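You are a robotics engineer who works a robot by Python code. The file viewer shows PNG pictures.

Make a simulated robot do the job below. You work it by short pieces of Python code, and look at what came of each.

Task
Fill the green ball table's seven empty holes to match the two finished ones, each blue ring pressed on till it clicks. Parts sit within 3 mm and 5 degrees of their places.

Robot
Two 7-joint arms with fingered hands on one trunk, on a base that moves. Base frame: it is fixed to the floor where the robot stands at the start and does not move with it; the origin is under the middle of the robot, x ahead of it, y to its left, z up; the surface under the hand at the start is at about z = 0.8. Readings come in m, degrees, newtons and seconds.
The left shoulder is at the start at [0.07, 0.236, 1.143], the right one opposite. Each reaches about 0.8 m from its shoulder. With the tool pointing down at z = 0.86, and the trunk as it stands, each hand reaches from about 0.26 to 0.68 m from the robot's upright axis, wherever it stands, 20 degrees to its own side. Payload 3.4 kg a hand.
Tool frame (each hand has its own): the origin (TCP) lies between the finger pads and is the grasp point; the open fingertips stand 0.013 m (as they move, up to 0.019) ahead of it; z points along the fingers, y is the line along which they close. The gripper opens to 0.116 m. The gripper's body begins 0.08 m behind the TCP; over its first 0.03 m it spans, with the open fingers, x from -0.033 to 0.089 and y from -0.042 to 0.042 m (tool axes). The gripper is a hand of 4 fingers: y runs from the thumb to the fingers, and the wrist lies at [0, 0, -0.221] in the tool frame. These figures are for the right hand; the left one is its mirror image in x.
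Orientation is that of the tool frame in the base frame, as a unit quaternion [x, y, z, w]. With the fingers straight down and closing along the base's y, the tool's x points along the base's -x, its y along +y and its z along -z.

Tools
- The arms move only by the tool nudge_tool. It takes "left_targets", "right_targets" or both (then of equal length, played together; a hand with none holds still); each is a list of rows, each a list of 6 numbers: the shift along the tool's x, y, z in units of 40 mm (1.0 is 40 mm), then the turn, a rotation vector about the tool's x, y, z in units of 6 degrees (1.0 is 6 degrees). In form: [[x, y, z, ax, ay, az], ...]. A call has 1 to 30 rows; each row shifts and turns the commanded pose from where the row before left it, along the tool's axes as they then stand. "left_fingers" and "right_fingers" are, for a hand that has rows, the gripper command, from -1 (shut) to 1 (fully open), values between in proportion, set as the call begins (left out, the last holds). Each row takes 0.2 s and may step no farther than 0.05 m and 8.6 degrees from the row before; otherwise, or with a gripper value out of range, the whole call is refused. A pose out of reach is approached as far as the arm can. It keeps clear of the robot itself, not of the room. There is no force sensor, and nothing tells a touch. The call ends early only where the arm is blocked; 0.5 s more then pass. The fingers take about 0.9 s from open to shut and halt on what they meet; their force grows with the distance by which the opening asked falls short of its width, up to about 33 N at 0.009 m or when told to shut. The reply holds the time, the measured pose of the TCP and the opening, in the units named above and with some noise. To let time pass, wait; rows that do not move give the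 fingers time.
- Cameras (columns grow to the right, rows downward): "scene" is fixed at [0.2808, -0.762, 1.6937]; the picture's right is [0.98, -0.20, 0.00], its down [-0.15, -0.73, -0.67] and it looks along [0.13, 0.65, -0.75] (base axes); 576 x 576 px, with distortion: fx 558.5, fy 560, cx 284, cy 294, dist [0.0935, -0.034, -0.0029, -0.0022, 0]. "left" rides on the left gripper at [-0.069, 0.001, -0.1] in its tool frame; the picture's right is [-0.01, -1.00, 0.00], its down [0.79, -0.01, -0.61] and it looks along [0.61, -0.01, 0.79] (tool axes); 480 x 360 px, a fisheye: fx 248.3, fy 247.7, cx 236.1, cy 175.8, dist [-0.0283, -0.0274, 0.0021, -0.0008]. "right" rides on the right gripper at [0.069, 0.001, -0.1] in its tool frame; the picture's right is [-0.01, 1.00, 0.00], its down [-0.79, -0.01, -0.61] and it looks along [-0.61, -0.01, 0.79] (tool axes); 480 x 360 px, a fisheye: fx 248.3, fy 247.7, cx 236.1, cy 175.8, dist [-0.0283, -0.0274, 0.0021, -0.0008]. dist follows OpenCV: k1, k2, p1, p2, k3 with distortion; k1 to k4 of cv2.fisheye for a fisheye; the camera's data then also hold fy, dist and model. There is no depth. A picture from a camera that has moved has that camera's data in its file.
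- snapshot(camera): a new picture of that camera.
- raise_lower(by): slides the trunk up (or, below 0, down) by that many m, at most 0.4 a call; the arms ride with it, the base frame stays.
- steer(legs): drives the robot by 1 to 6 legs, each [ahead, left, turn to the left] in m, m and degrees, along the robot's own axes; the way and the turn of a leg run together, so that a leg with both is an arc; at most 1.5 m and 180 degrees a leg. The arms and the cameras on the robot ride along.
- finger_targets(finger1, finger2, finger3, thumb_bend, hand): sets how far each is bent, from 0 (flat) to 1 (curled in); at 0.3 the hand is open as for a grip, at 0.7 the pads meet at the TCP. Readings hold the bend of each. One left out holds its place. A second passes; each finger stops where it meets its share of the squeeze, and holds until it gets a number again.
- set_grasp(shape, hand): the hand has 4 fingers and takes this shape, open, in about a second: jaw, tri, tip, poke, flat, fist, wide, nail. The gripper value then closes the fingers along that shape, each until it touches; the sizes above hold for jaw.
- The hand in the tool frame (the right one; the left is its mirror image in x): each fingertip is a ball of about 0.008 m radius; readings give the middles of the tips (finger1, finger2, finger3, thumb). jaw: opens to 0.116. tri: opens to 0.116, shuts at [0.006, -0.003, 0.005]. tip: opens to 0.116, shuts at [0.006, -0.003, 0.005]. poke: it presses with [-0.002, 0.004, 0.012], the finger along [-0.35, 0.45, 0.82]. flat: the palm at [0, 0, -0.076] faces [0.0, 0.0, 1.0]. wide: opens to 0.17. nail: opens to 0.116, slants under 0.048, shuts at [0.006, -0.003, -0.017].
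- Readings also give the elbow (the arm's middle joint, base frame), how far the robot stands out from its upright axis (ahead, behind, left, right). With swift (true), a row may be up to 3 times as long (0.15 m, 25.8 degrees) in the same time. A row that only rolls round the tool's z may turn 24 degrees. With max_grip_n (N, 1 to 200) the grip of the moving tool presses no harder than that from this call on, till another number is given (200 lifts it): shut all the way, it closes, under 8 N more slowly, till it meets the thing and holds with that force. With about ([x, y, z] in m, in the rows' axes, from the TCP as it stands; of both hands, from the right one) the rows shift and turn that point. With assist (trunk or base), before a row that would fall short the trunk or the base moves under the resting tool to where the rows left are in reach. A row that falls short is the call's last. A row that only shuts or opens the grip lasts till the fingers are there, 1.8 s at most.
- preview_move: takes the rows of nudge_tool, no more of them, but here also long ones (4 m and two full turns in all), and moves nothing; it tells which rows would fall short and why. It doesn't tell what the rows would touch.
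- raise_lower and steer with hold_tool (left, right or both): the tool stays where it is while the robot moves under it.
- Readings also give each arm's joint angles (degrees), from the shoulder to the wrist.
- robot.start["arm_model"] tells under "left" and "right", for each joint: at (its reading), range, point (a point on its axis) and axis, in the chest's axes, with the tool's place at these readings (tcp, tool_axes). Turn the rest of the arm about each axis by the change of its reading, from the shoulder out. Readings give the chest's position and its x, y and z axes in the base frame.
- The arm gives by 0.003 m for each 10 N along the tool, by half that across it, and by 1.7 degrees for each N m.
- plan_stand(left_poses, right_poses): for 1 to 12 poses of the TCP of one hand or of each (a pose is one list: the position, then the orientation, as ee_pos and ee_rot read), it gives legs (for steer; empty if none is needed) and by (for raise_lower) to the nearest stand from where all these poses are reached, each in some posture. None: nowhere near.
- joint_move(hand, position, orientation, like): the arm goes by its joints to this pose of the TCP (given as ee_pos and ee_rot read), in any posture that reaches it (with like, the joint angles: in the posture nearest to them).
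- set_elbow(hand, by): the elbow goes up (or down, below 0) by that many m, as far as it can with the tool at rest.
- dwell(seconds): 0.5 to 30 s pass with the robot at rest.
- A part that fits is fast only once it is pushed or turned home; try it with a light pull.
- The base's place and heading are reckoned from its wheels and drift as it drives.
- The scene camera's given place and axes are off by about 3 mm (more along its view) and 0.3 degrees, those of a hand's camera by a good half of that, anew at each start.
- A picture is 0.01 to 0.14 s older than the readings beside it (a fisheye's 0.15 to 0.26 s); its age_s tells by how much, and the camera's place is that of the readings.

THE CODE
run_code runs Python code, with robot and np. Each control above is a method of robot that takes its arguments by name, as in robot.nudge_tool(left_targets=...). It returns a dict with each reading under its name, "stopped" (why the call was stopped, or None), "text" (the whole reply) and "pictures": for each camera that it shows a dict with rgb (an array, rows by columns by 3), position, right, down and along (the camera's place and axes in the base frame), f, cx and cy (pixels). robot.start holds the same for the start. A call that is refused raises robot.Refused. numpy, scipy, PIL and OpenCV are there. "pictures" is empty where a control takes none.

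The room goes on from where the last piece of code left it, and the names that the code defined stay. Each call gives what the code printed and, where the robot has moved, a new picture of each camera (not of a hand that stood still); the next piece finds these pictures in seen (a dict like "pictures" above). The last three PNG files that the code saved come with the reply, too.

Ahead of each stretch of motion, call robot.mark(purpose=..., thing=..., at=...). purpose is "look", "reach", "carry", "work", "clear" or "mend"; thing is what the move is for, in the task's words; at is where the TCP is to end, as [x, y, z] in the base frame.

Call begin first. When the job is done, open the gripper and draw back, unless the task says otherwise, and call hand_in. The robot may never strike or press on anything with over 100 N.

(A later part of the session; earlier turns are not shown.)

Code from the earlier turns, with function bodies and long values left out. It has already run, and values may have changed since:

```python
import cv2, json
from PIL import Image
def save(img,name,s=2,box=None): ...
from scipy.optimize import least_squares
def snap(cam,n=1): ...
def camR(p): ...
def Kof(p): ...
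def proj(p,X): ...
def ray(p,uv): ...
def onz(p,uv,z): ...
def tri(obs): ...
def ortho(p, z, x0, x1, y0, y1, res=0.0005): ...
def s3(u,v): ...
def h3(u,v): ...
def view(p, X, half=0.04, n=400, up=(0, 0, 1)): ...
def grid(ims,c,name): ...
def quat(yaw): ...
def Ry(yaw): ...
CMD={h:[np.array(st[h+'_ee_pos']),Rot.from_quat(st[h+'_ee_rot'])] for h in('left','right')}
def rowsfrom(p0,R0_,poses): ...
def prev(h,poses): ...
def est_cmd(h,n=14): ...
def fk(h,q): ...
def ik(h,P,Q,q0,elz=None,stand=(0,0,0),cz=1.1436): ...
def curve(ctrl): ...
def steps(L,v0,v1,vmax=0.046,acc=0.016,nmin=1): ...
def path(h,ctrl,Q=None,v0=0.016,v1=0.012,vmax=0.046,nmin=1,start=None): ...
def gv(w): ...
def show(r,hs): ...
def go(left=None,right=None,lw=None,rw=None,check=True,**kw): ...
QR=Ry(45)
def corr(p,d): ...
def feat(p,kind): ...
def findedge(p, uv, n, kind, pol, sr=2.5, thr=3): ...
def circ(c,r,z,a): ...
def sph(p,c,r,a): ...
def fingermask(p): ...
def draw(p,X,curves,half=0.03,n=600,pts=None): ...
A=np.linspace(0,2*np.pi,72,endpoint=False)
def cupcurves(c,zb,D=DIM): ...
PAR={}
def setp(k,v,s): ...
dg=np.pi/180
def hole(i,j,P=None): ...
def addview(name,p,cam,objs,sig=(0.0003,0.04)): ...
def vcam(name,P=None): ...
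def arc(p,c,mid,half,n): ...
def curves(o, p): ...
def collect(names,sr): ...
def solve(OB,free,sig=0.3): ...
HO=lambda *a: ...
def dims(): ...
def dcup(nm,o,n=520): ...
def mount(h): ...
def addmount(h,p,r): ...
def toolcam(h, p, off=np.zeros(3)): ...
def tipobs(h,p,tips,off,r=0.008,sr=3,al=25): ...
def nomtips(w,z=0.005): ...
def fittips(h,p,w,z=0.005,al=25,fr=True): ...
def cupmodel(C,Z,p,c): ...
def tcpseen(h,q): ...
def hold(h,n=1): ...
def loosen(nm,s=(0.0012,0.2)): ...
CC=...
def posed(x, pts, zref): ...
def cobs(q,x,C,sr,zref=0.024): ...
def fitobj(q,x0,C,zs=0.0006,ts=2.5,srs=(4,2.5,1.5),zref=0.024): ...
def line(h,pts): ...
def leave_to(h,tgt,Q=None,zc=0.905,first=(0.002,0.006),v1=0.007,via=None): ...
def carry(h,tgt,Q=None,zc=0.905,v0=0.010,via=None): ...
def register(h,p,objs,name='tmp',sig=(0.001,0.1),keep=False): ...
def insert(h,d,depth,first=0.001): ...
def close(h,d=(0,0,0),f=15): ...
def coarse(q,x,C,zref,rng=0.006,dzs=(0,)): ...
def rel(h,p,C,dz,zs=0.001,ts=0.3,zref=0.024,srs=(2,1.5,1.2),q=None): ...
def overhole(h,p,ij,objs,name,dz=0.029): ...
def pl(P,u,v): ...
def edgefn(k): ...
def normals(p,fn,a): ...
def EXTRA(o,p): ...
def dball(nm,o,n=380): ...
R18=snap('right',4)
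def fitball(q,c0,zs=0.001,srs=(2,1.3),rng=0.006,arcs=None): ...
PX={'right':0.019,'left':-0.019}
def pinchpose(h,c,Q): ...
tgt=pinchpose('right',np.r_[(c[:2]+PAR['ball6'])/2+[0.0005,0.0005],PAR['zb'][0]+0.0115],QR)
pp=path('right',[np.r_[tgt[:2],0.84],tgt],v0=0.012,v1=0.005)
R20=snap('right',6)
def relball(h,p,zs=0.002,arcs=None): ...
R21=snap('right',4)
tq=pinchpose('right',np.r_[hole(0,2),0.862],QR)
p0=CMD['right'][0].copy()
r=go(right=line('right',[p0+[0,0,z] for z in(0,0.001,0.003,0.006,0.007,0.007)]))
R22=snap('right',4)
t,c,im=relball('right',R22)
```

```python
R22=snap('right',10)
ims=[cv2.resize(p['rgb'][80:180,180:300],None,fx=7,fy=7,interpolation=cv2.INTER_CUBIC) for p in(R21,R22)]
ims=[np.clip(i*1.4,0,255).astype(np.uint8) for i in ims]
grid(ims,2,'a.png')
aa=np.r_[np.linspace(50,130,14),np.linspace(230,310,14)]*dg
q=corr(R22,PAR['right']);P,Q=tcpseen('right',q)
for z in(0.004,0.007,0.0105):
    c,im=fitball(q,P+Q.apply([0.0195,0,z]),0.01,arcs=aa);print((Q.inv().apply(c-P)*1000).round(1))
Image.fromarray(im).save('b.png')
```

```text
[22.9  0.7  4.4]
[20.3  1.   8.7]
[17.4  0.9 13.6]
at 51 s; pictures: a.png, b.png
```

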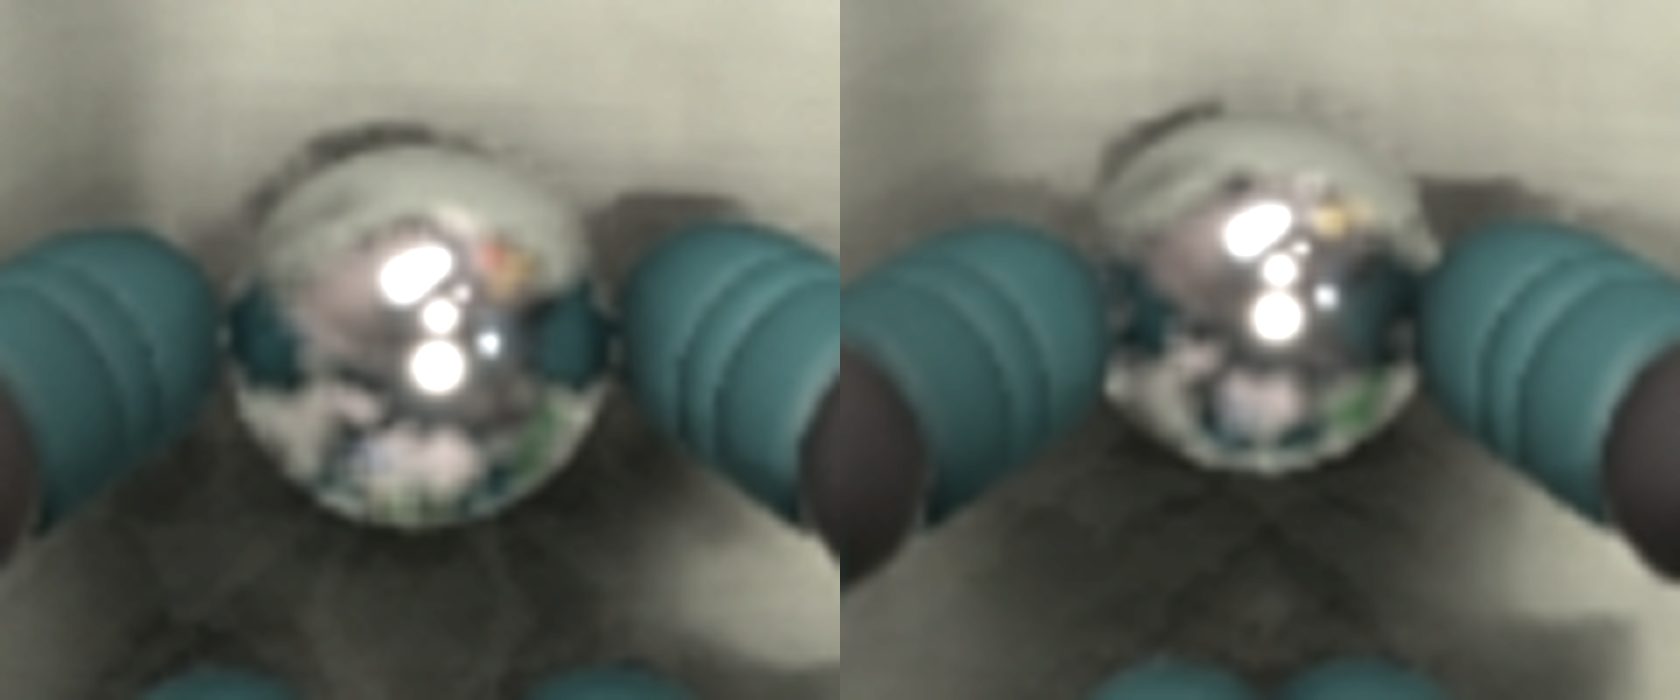

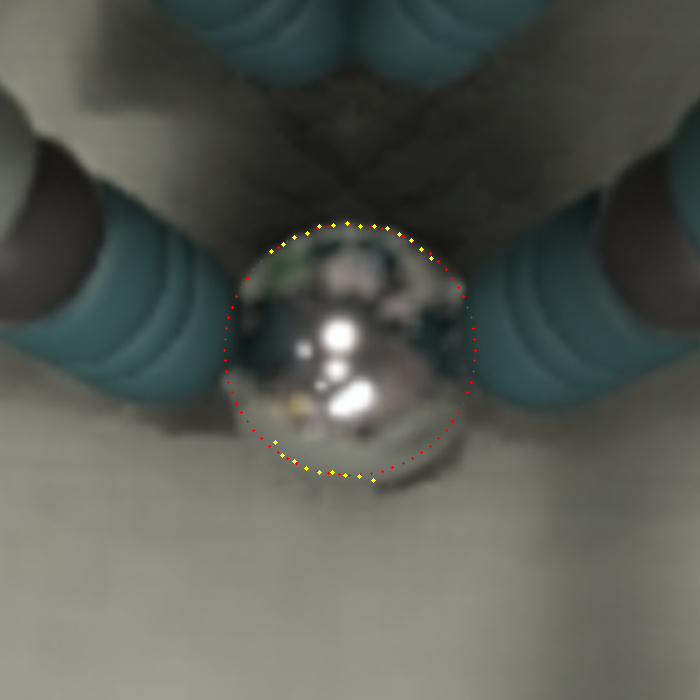

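```python
p0=CMD['right'][0].copy();tgt=p0+[-0.0003,0,-0.0075]
robot.mark(purpose='mend',thing='ball',at=tgt.tolist())
r=go(right=line('right',[p0,p0,p0+[0,0,-0.004],tgt,tgt,tgt]),rw=0.036,max_grip_n=12);print(r['right_bend'])
R23=snap('right',6);t,c,im=relball('right',R23);Image.fromarray(im).save('a.png')
```

```text
right t 52.7 pos [0.3271, -0.2086, 0.8172] err mm [-1.2 -1.4 -0.7] rot [-0.   -0.    0.18] w 0.0366 stop None
   tips [[19.4, 26.8, 5.1], [-19.2, 26.1, 4.3], [-19.0, -26.0, 5.3], [19.4, -26.6, 4.8]] q [72.5, 67.1, -94.5, 134.5, -109.6, 80.3, 114.2] chest z 1.143
[0.57, 0.58, 0.57, 0.57]
ball in tool mm [19.4  0.1  2.3] world [ 0.3144 -0.2217  0.815 ]
at 53 s; pictures: scene, right, a.png
```

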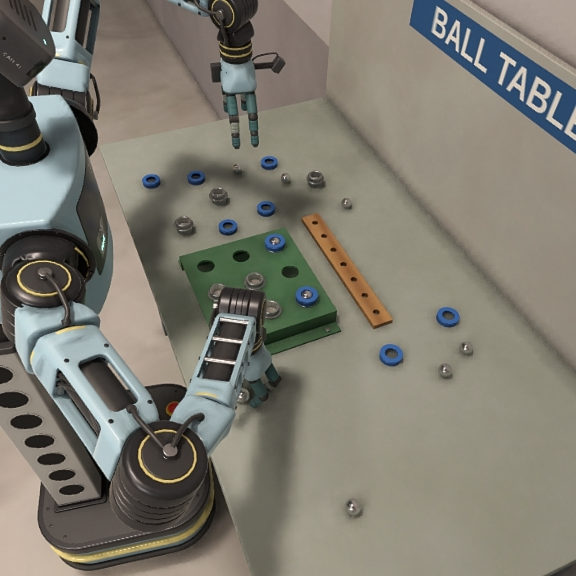

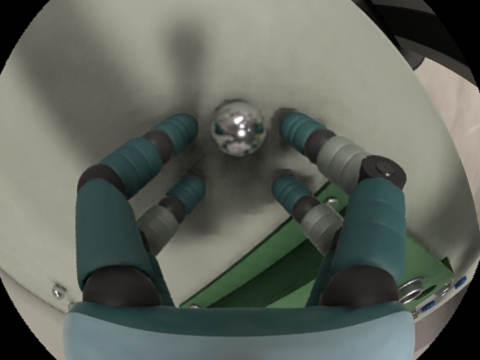

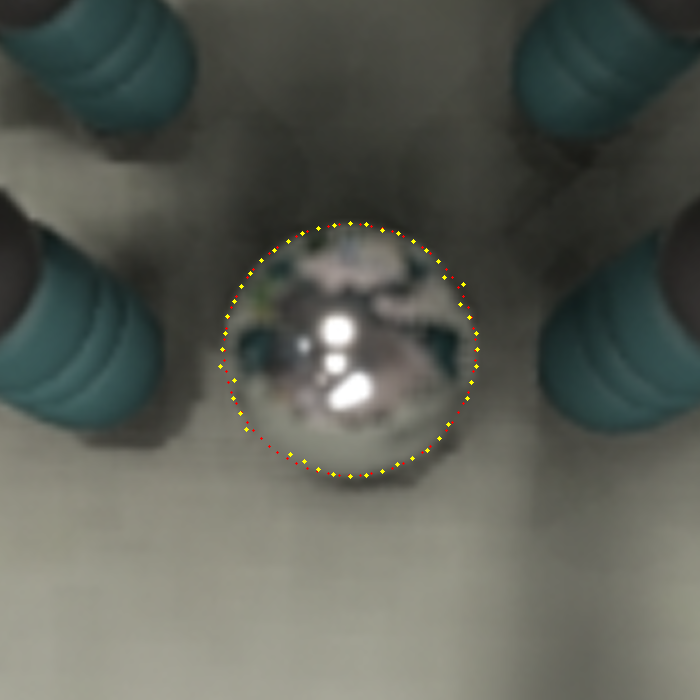

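```python
r=close('right',f=12);print(r['right_bend'])
r=robot.dwell(seconds=0.5);show(r,['right']);print(r['right_bend'])
R24=snap('right',6);t,c,im=relball('right',R24,arcs=aa);Image.fromarray(im).save('a.png')
```

```text
right t 54.2 pos [0.3271, -0.2086, 0.8172] err mm [-1.2 -1.4 -0.7] rot [0.11 0.04 0.18] w 0.0138 stop None
   tips [[19.2, 21.4, 5.2], [-19.8, 8.7, 4.9], [-18.7, -5.4, 5.1], [19.4, -20.2, 5.7]] q [72.5, 67.1, -94.5, 134.5, -109.6, 80.3, 114.2] chest z 1.143
[0.61, 0.69, 0.71, 0.62]
right t 54.7 pos [0.3271, -0.2086, 0.8169] err mm [-1.2 -1.4 -1. ] rot [0.11 0.04 0.18] w 0.0123 stop None
   tips [[18.5, 19.2, 4.8], [-19.2, 7.1, 3.7], [-19.2, -4.2, 4.9], [18.8, -16.8, 4.3]] q [72.5, 67.1, -94.5, 134.5, -109.6, 80.2, 114.3] chest z 1.1429
[0.62, 0.71, 0.72, 0.63]
ball in tool mm [18.3  0.6  2.1] world [ 0.3149 -0.2206  0.815 ]
at 55 s; pictures: scene, right, a.png
```

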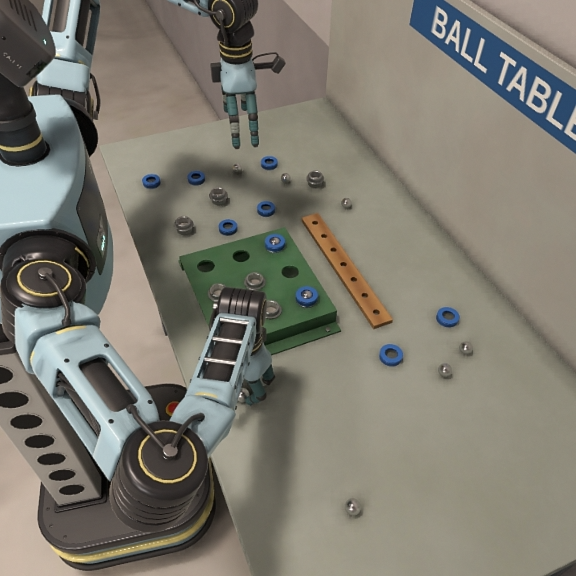

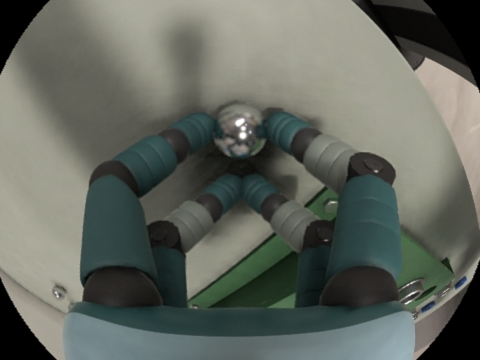

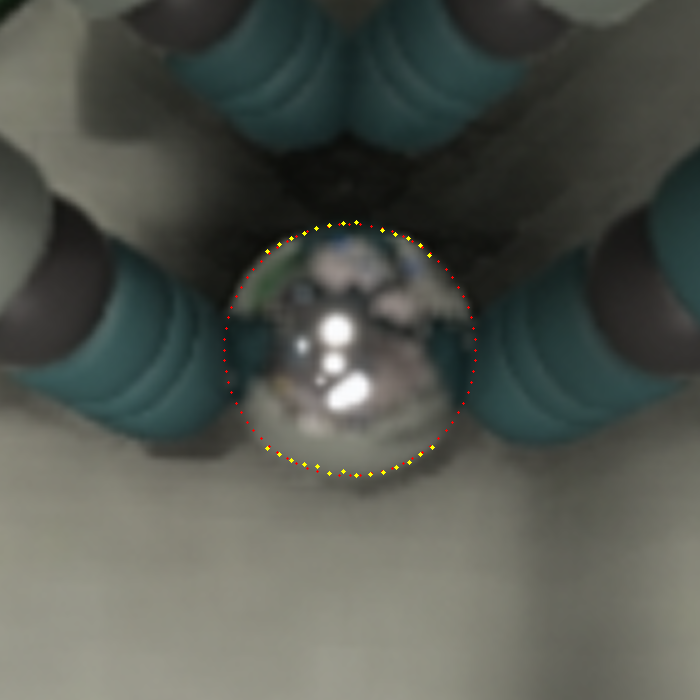

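```python
robot.mark(purpose='carry',thing='ball',at=tq.tolist())
p0=CMD['right'][0].copy()
r=go(right=line('right',[p0+[0,0,z] for z in(0.002,0.005,0.008,0.008,0.008)]));print(r['right_bend'])
R25=snap('right',6);t,c,im=relball('right',R25,arcs=aa)
ims=[np.clip(cv2.resize(p['rgb'][80:180,180:300],None,fx=7,fy=7,interpolation=cv2.INTER_CUBIC)*1.4,0,255).astype(np.uint8) for p in(R24,R25)]
grid(ims,2,'a.png')
```

```text
right t 55.9 pos [0.3276, -0.2076, 0.8245] err mm [-0.7 -0.4 -1.4] rot [-0.   -0.    0.18] w 0.0126 stop None
   tips [[18.5, 19.2, 4.8], [-19.2, 7.1, 3.7], [-19.0, -4.7, 3.9], [18.8, -16.8, 4.3]] q [73.2, 67.4, -93.7, 135.2, -108.4, 81.2, 114.4] chest z 1.1429
[0.62, 0.71, 0.72, 0.63]
ball in tool mm [18.6  1.2  1. ] world [ 0.3136 -0.2184  0.8233]
at 56 s; pictures: scene, right, a.png
```

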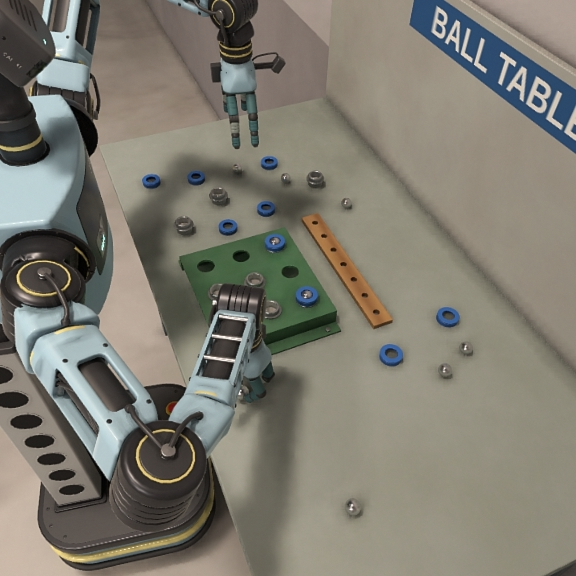

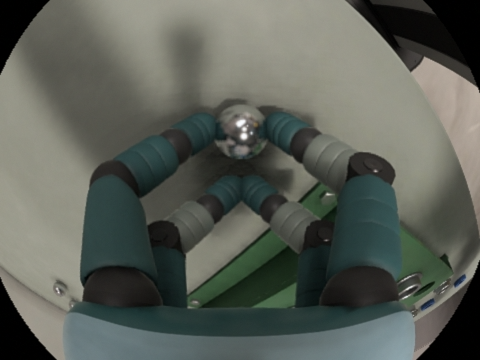

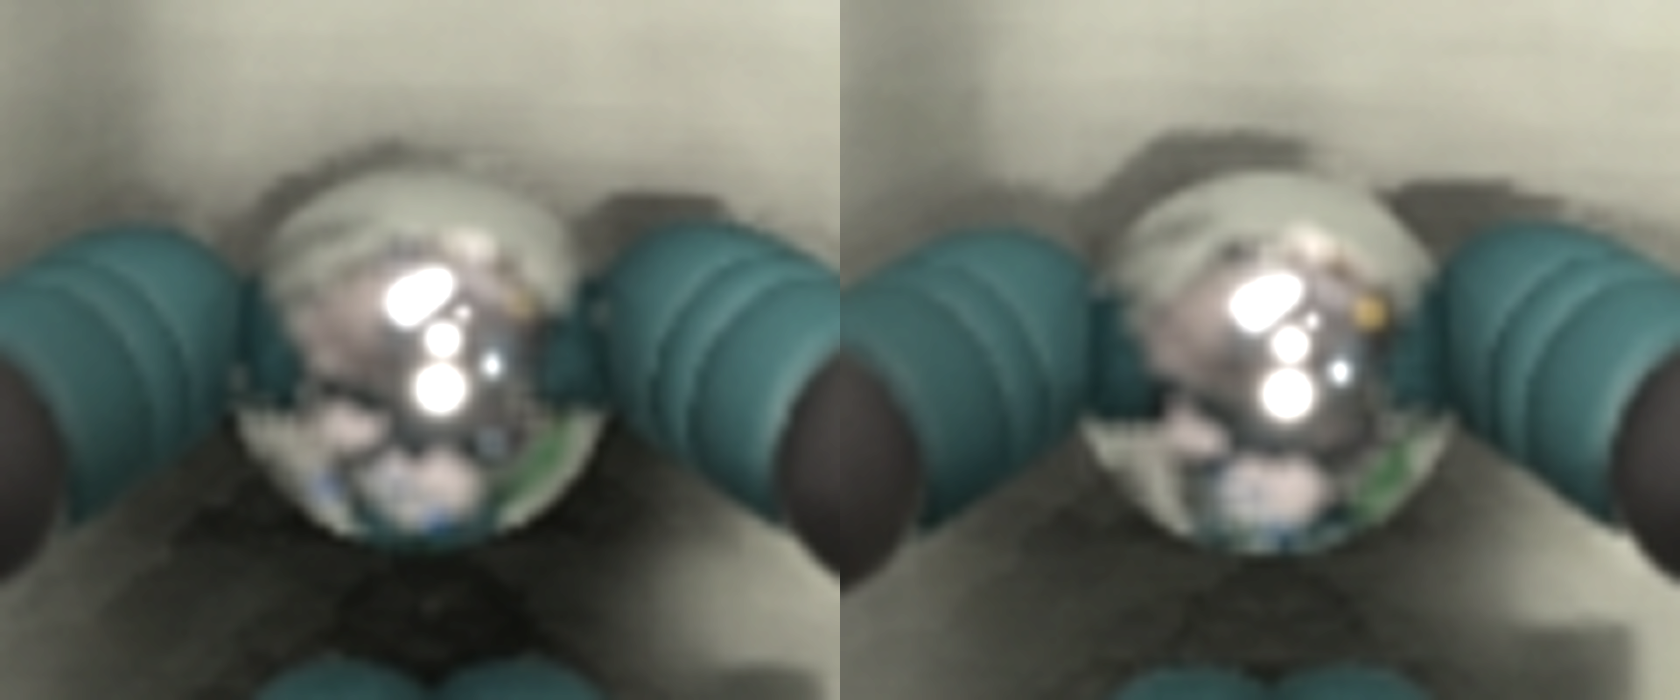

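```python
def ballpose(h,ij,t,Q,z=0.8675):
    c=np.r_[hole(*ij)+(PAR['s%d%d'%ij] if 's%d%d'%ij in PAR else 0),0]-Q.apply([t[0],t[1],0]);c[2]=z;return c
tgt=ballpose('right',(0,2),(0.0186,0.0012),QR)
pp=carry('right',tgt,zc=0.898,v0=0.014);print(np.array([p for p,_ in pp]).round(3))
r=go(right=pp+[pp[-1]])
R26=snap('right',6);t,c,im=relball('right',R26,arcs=aa);save(R26['rgb'],'a.png',3)
q=register('right',R26,[('done',2,0),'ringF','ringG','ringE','ringD',('hole',2,1),('edge',0,-0.12,-0.02),('edge',3,-0.12,-0.085),('seat',1,1)]);P,Q=tcpseen('right',q);c=P+Q.apply(t);print(c,hole(0,2))
Image.fromarray(draw(q,c,cupcurves(hole(0,2),PAR['zp'][0]-0.0166,dims())[:3],half=0.035,n=700)).save('b.png')
```

```text
[[ 0.328 -0.207  0.837]
 [ 0.328 -0.199  0.861]
 [ 0.329 -0.172  0.885]
 [ 0.33  -0.136  0.894]
 [ 0.331 -0.098  0.895]
 [ 0.332 -0.07   0.886]
 [ 0.332 -0.061  0.872]
 [ 0.332 -0.061  0.868]
 [ 0.332 -0.061  0.868]]
right t 58.0 pos [0.3315, -0.0602, 0.8668] err mm [-0.7  0.9 -0.7] rot [-0.   -0.    0.18] w 0.0128 stop None
   tips [[19.4, 19.4, 3.9], [-19.2, 7.1, 3.7], [-19.0, -4.7, 3.9], [18.8, -16.8, 4.3]] q [77.6, 34.0, -89.6, 125.2, -102.3, 90.6, 136.0] chest z 1.1442
ball in tool mm [18.5  0.8  1. ] world [ 0.3178 -0.0729  0.8663]
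reg [-0.7 -0.2 -1.   2.  -1.2 -0.2] [0.3 0.2 0.2 0.9 0.7 0.5] 0.14
[ 0.3177 -0.0742  0.8669] [ 0.3182 -0.0734]
at 58 s; pictures: scene, right, a.png, b.png
```

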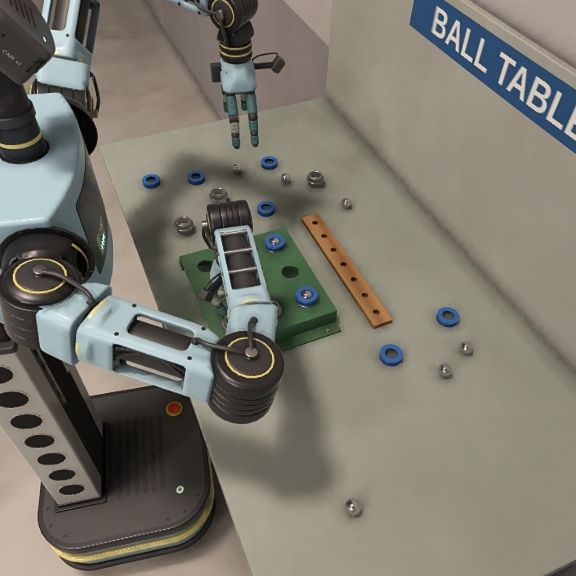

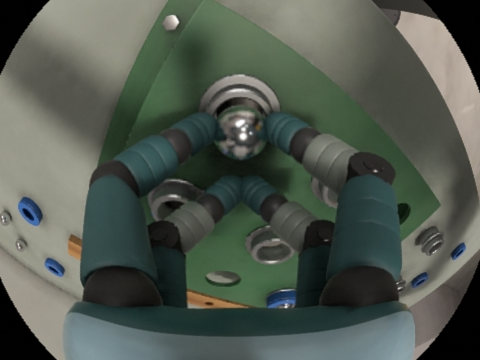

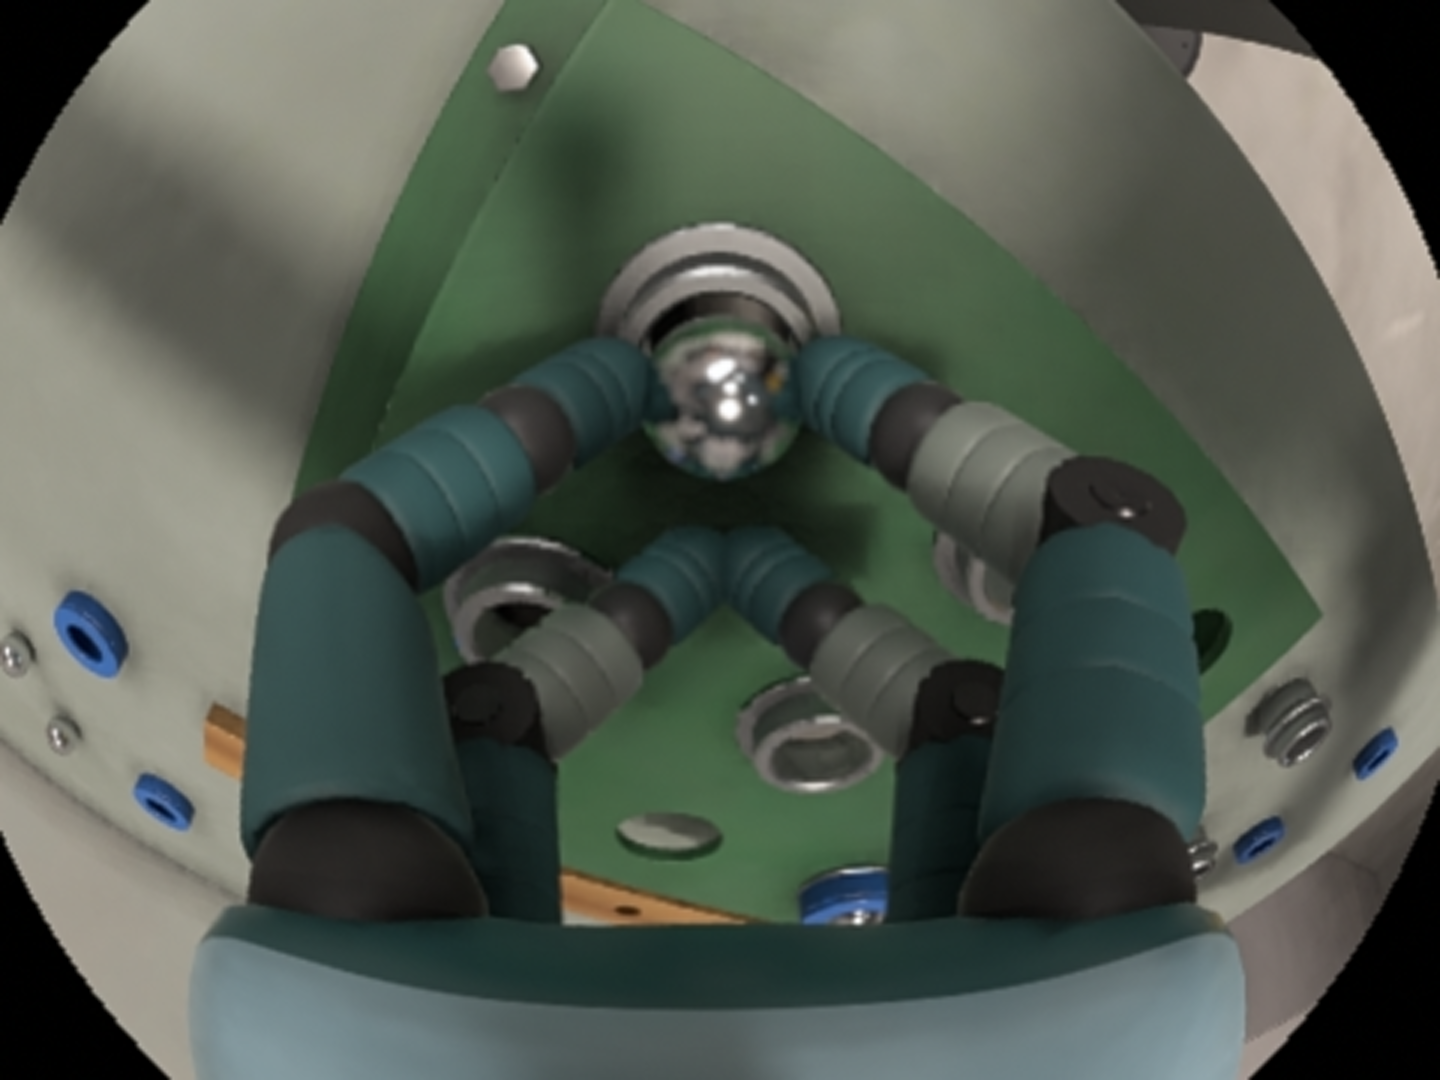

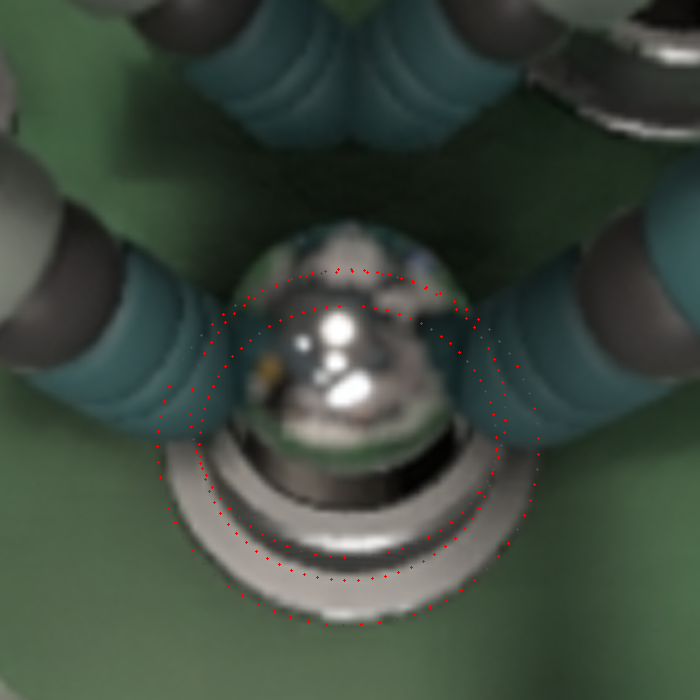

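```python
def drop_leave(h,d,tgt,Q=None,zc=0.9,via=None):
    p0,R=CMD[h];p1=p0+np.array(d);pre=[(p1,R),(p1,R),(p1+[0,0,0.008],R)]
    ctrl=[np.r_[p1[:2],zc]]+([np.array(via,float)] if via is not None else [])+[np.r_[tgt[:2],zc],np.r_[tgt[:2],(tgt[2]+zc)/2-0.005],tgt]
    pp=pre+path(h,ctrl,Q,v0=0.02,v1=0.006,start=pre[-1]);return pp+[pp[-1]]
tgt=pinchpose('right',np.r_[PAR['ball5']+[0.0003,0.0015],PAR['zb'][0]+0.0122],QR)
robot.mark(purpose='reach',thing='ball',at=tgt.tolist())
r=go(right=drop_leave('right',(0.0006,0.0008,-0.0012),tgt,zc=0.89),rw=0.038)
R27=snap('right',6);t,c,im=relball('right',R27);Image.fromarray(im).save('a.png');S3=snap('scene',6);save(S3['rgb'],'b.png',6,(170,210,350,380))
```

```text
right t 62.2 pos [0.4698, -0.4388, 0.8185] err mm [-0.7  0.1 -0.6] rot [0.11 0.04 0.18] w 0.039 stop None
   tips [[19.1, 27.7, 4.9], [-19.1, 26.6, 5.5], [-18.3, -26.7, 5.4], [18.6, -27.3, 3.8]] q [72.6, 72.3, -86.6, 87.1, -94.7, 76.5, 60.0] chest z 1.1443
ball in tool mm [19.1 -0.8  3.3] world [ 0.4571 -0.4517  0.8145]
at 62 s; pictures: scene, right, a.png, b.png
```

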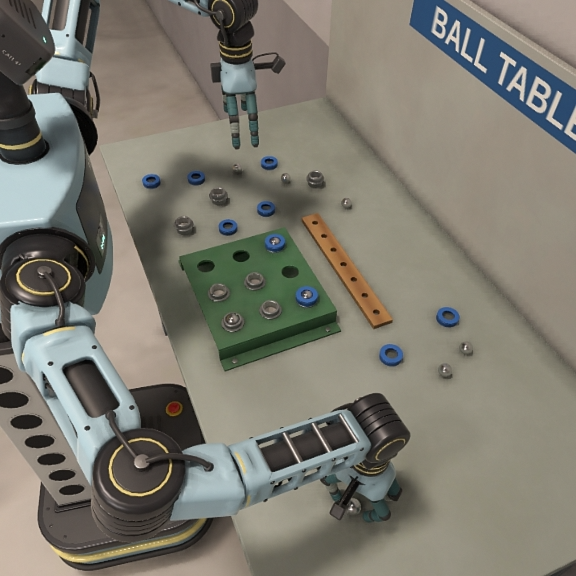

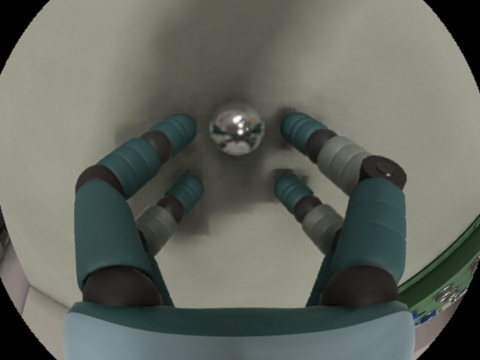

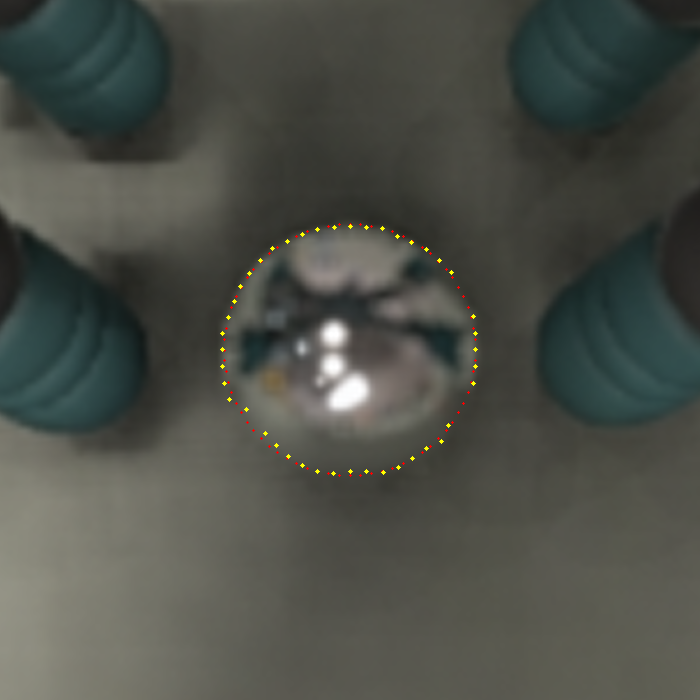

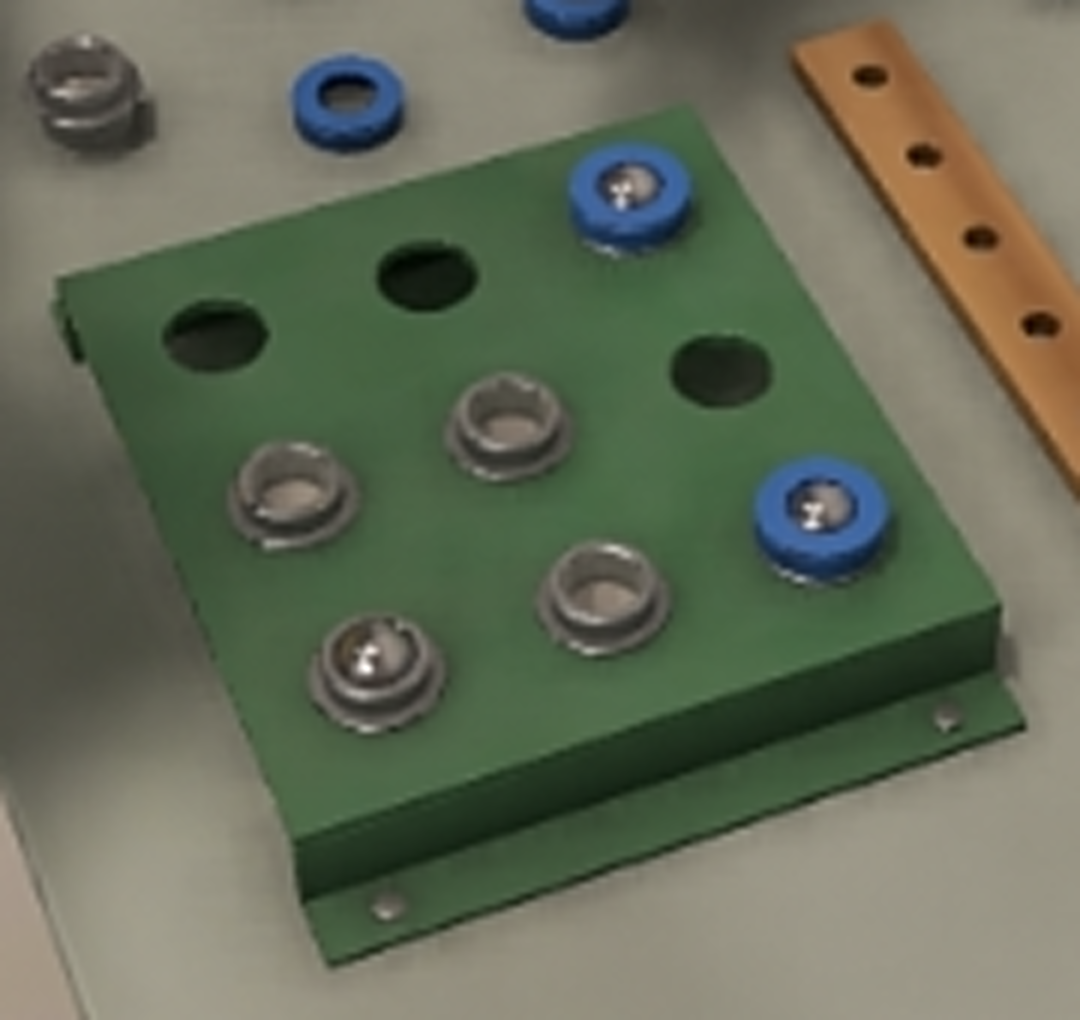

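```python
def pinchgap(r,h): t=np.array(r[h+'_fingertips']);return t[0,1]-t[3,1]
def pinch(h,d=(0,0,0)):
    r=close(h,d,f=12)
    for i in range(3):
        if pinchgap(r,h)<0.0378: break
        r=robot.dwell(seconds=0.5);show(r,[h])
    return r
r=pinch('right');g=pinchgap(r,'right');print(g)
R28=snap('right',4);t,c,im=relball('right',R28,arcs=aa)
if 0.034<g<0.0378:
    tgt=ballpose('right',(0,1),(t[0],0.0005),QR,z=0.8662)+[0.0007,0.0007,0]
    robot.mark(purpose='carry',thing='ball',at=tgt.tolist())
    pp=carry('right',tgt,zc=0.903,v0=0.008);r=go(right=pp+[pp[-1]])
    R29=snap('right',6);t,c,im=relball('right',R29,arcs=aa);save(R29['rgb'],'a.png',3)
```

```text
right t 63.7 pos [0.4702, -0.4394, 0.8177] err mm [-0.3 -0.5 -1.4] rot [0.11 0.04 0.18] w 0.0143 stop None
   tips [[19.3, 19.1, 4.6], [-19.1, 9.0, 5.4], [-19.2, -5.8, 5.5], [18.8, -20.3, 5.1]] q [72.6, 72.3, -86.5, 87.2, -94.7, 76.5, 60.1] chest z 1.1443
right t 64.2 pos [0.4703, -0.4395, 0.8172] err mm [-0.2 -0.6 -1.9] rot [0.11 0.04 0.18] w 0.0148 stop None
   tips [[18.6, 18.2, 4.5], [-19.0, 6.8, 3.7], [-19.5, -4.7, 4.0], [18.8, -18.6, 3.8]] q [72.6, 72.3, -86.6, 87.1, -94.7, 76.5, 60.1] chest z 1.1443
0.0368
ball in tool mm [19.6 -0.5  4. ] world [ 0.4568 -0.4513  0.8137]
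right t 68.8 pos [0.315, 0.0238, 0.8672] err mm [-1.1 -0.2  1. ] rot [-0.   -0.    0.18] w 0.0147 stop None
   tips [[18.6, 18.2, 4.5], [-19.0, 6.8, 3.7], [-19.5, -4.7, 4.0], [18.8, -18.6, 3.8]] q [79.6, 15.3, -91.3, 115.1, -100.9, 90.6, 144.7] chest z 1.1414
ball in tool mm [20.2 -0.4  2.4] world [0.302  0.009  0.8643]
at 69 s; pictures: scene, right, a.png
```

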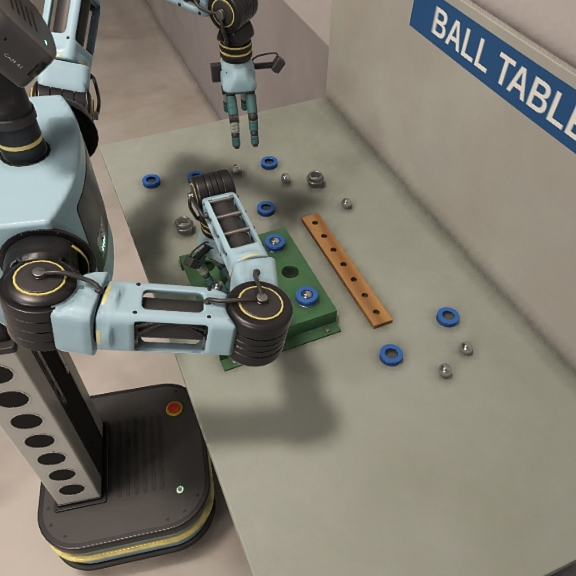

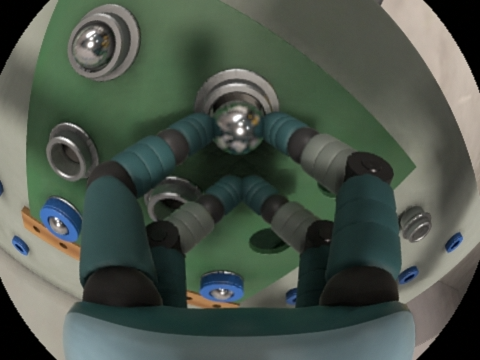

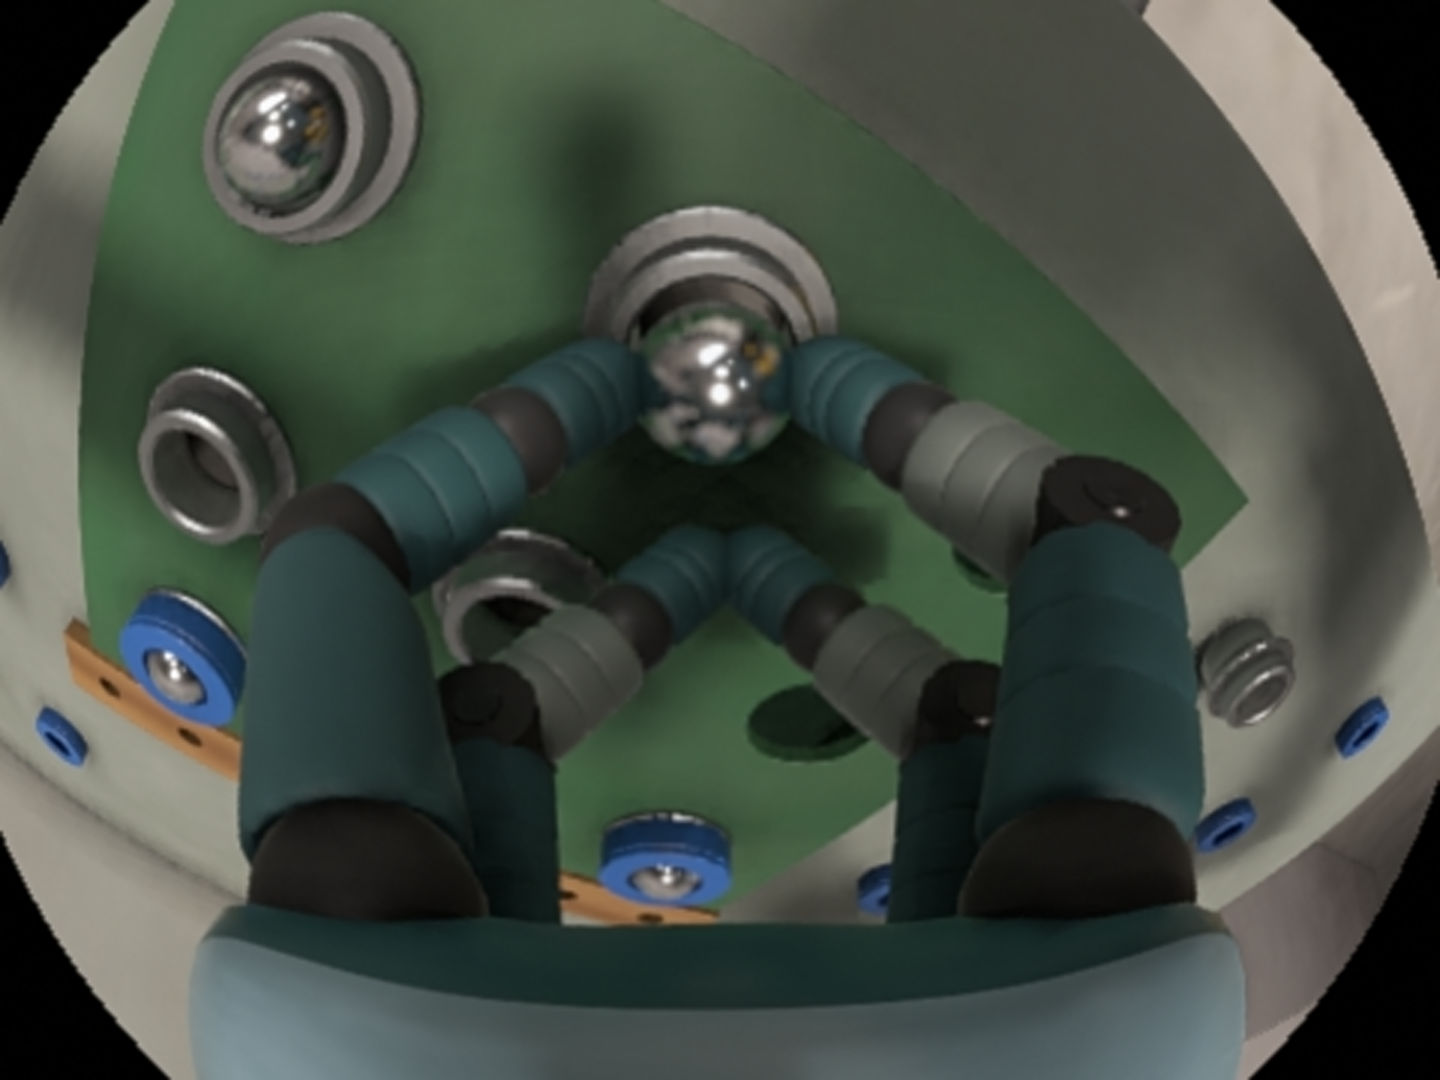

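```python
def fitseat(q,ij,show_=True):
    C={'fl':[PAR['rf'][0],0.0181,0,100,24,'red',-1],'in':[CC['in'][0],CC['in'][1],0,60,12,'lum',1],'base':[CC['base'][0],CC['base'][1],0,50,12,'lum',1]}
    x0=np.r_[hole(*ij),PAR['zp'][0]-0.0166,0,0];x,b,im,e=fitobj(q,x0,C,0.0002,0.1,(2.5,1.5,1.2));print('seat',ij,((x[:2]-hole(*ij))*1000).round(2),round(e,2));return x[:2],im
q=register('right',R29,[('done',2,0),('done',2,2),'ringG','ringE','ringD',('hole',1,0),('edge',0,-0.05,0.13),('edge',2,-0.06,0.08),('seat',1,2)],'R29',keep=True);P,Q=tcpseen('right',q);c=P+Q.apply(t)
s01,im1=fitseat(q,(0,1));s02,im2=fitseat(q,(0,2));print(c,s01-c[:2]);grid([im1,im2],2,'b.png')
d=s01-c[:2]
if np.linalg.norm(d)<0.0028:
    tgt=np.r_[PAR['ringF']+[0.0005,0.001],0.8158]
    robot.mark(purpose='reach',thing='blue ring',at=tgt.tolist())
    r=go(right=drop_leave('right',(*(d*0.7),-0.0005),tgt,zc=0.9),rw=0.044)
    R30=snap('right',8);addmount('right',R30,r);save(R30['rgb'],'a.png',3)
```

```text
reg [ 0.7 -1.1  1.1 -0.9 -0.4  1.6] [0.2 0.2 0.1 0.8 0.6 0.5] 0.18
seat (0, 1) [ 0.08 -1.03] 0.34
seat (0, 2) [0.88 0.35] 0.32
[0.3014 0.0094 0.8628] [-0.0001 -0.0006]
right t 73.3 pos [0.6136, -0.184, 0.8147] err mm [ 1.  -0.1 -1.1] rot [0.11 0.04 0.18] w 0.0447 stop None
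   tips [[19.0, 29.6, 4.5], [-18.8, 29.4, 5.2], [-19.2, -29.6, 4.4], [18.8, -30.5, 4.1]] q [78.0, 19.2, -86.8, 46.7, -97.7, 81.6, 72.6] chest z 1.1395
at 73 s; pictures: scene, right, b.png, a.png
```

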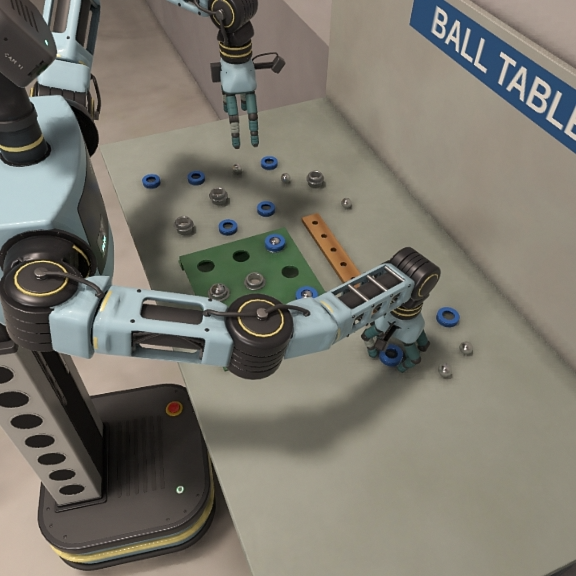

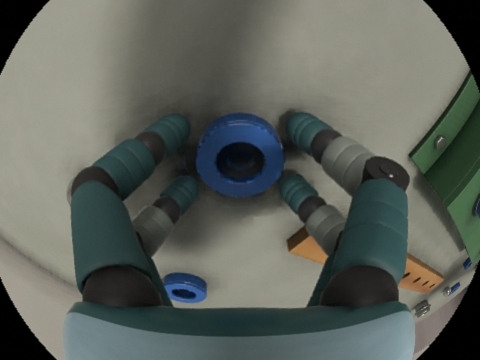

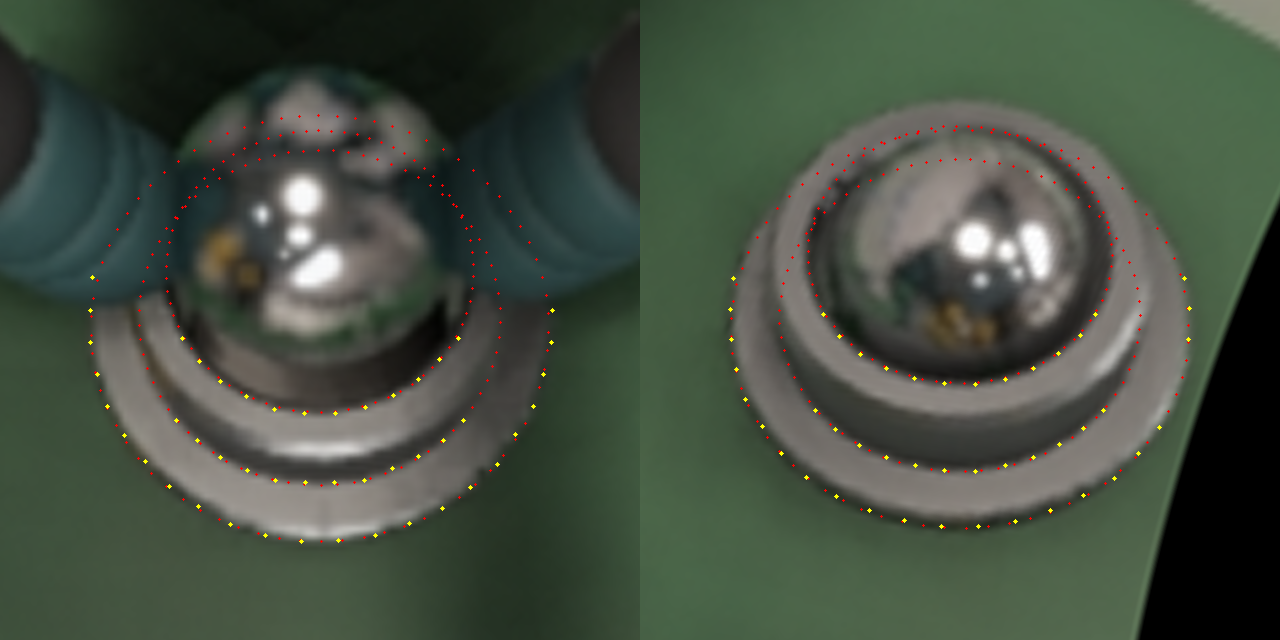

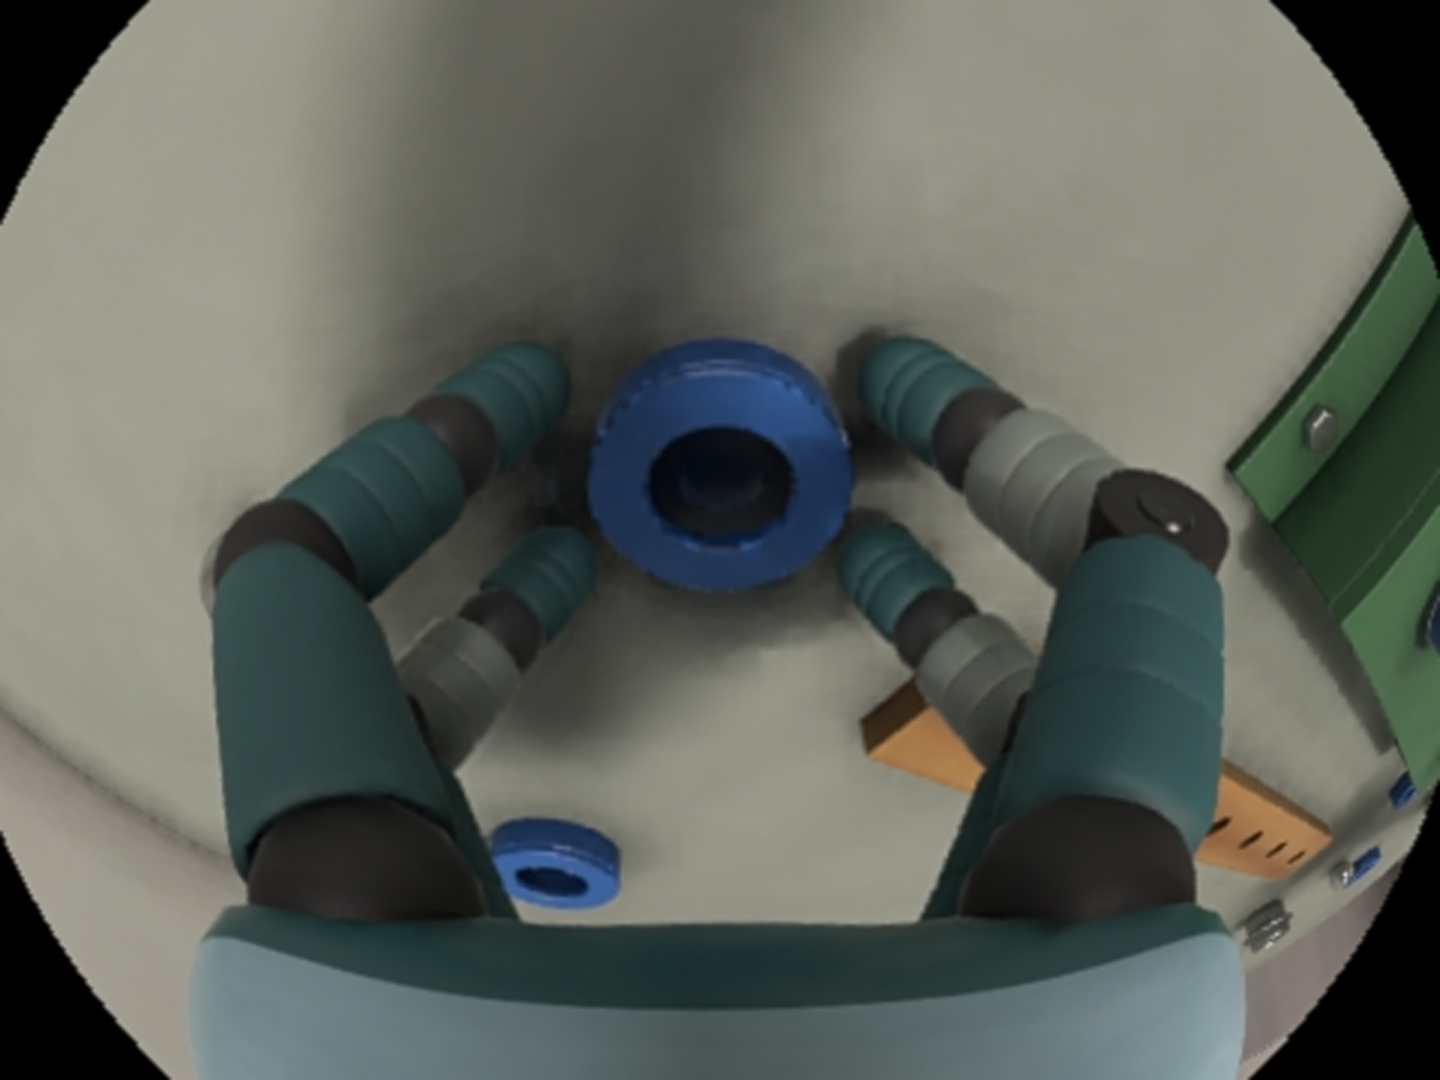

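```python
SEATXY={(0,1):s01,(0,2):s02}
Rr,hr,ra=PAR['Rr'][0],PAR['hr'][0],PAR['ra'][0]
RC={'top':[Rr,hr,180,92,26,'blue',-1],'ap':[ra,hr,0,85,16,'blue',1],'bot':[Rr,0.0,0,80,22,'blue',-1]}
x,b,P,im=rel('right',R30,RC,0.0135,zs=0.002,zref=0.009)
q=corr(R30,PAR['right'])
O=cobs(q,x,RC,1.5,0.009)
for k in RC:
    a,m,n=O[k];r0,z0=RC[k][:2]
    o=least_squares(lambda v:np.r_[((proj(q,posed(x,circ((0,0),r0+v[0]/1e3,z0+v[1]/1e3,a),0.009))-m)*n).sum(1),v[0]*0.1,v[1]*0.1],[0,0],loss='cauchy',f_scale=0.3);print(k,o.x.round(2),np.median(np.abs(o.fun)).round(2))
im2=np.clip(view(q,x[:3]+[0,0,0.006],0.032,640)[0]*1.8,0,255).astype(np.uint8)
grid([im,im2],2,'a.png')
```

```text
rel mm [ -1.8  -1.  -11.9] tool [ 1.9  0.6 11.9] tilt [ 0.1 -0. ] world [ 0.6108 -0.185   0.8024] e 0.25
top [ 0.04 -0.06] 0.11
ap [ 0.09 -0.05] 0.13
bot [0.05 0.3 ] 0.08
at 73 s; pictures: a.png
```

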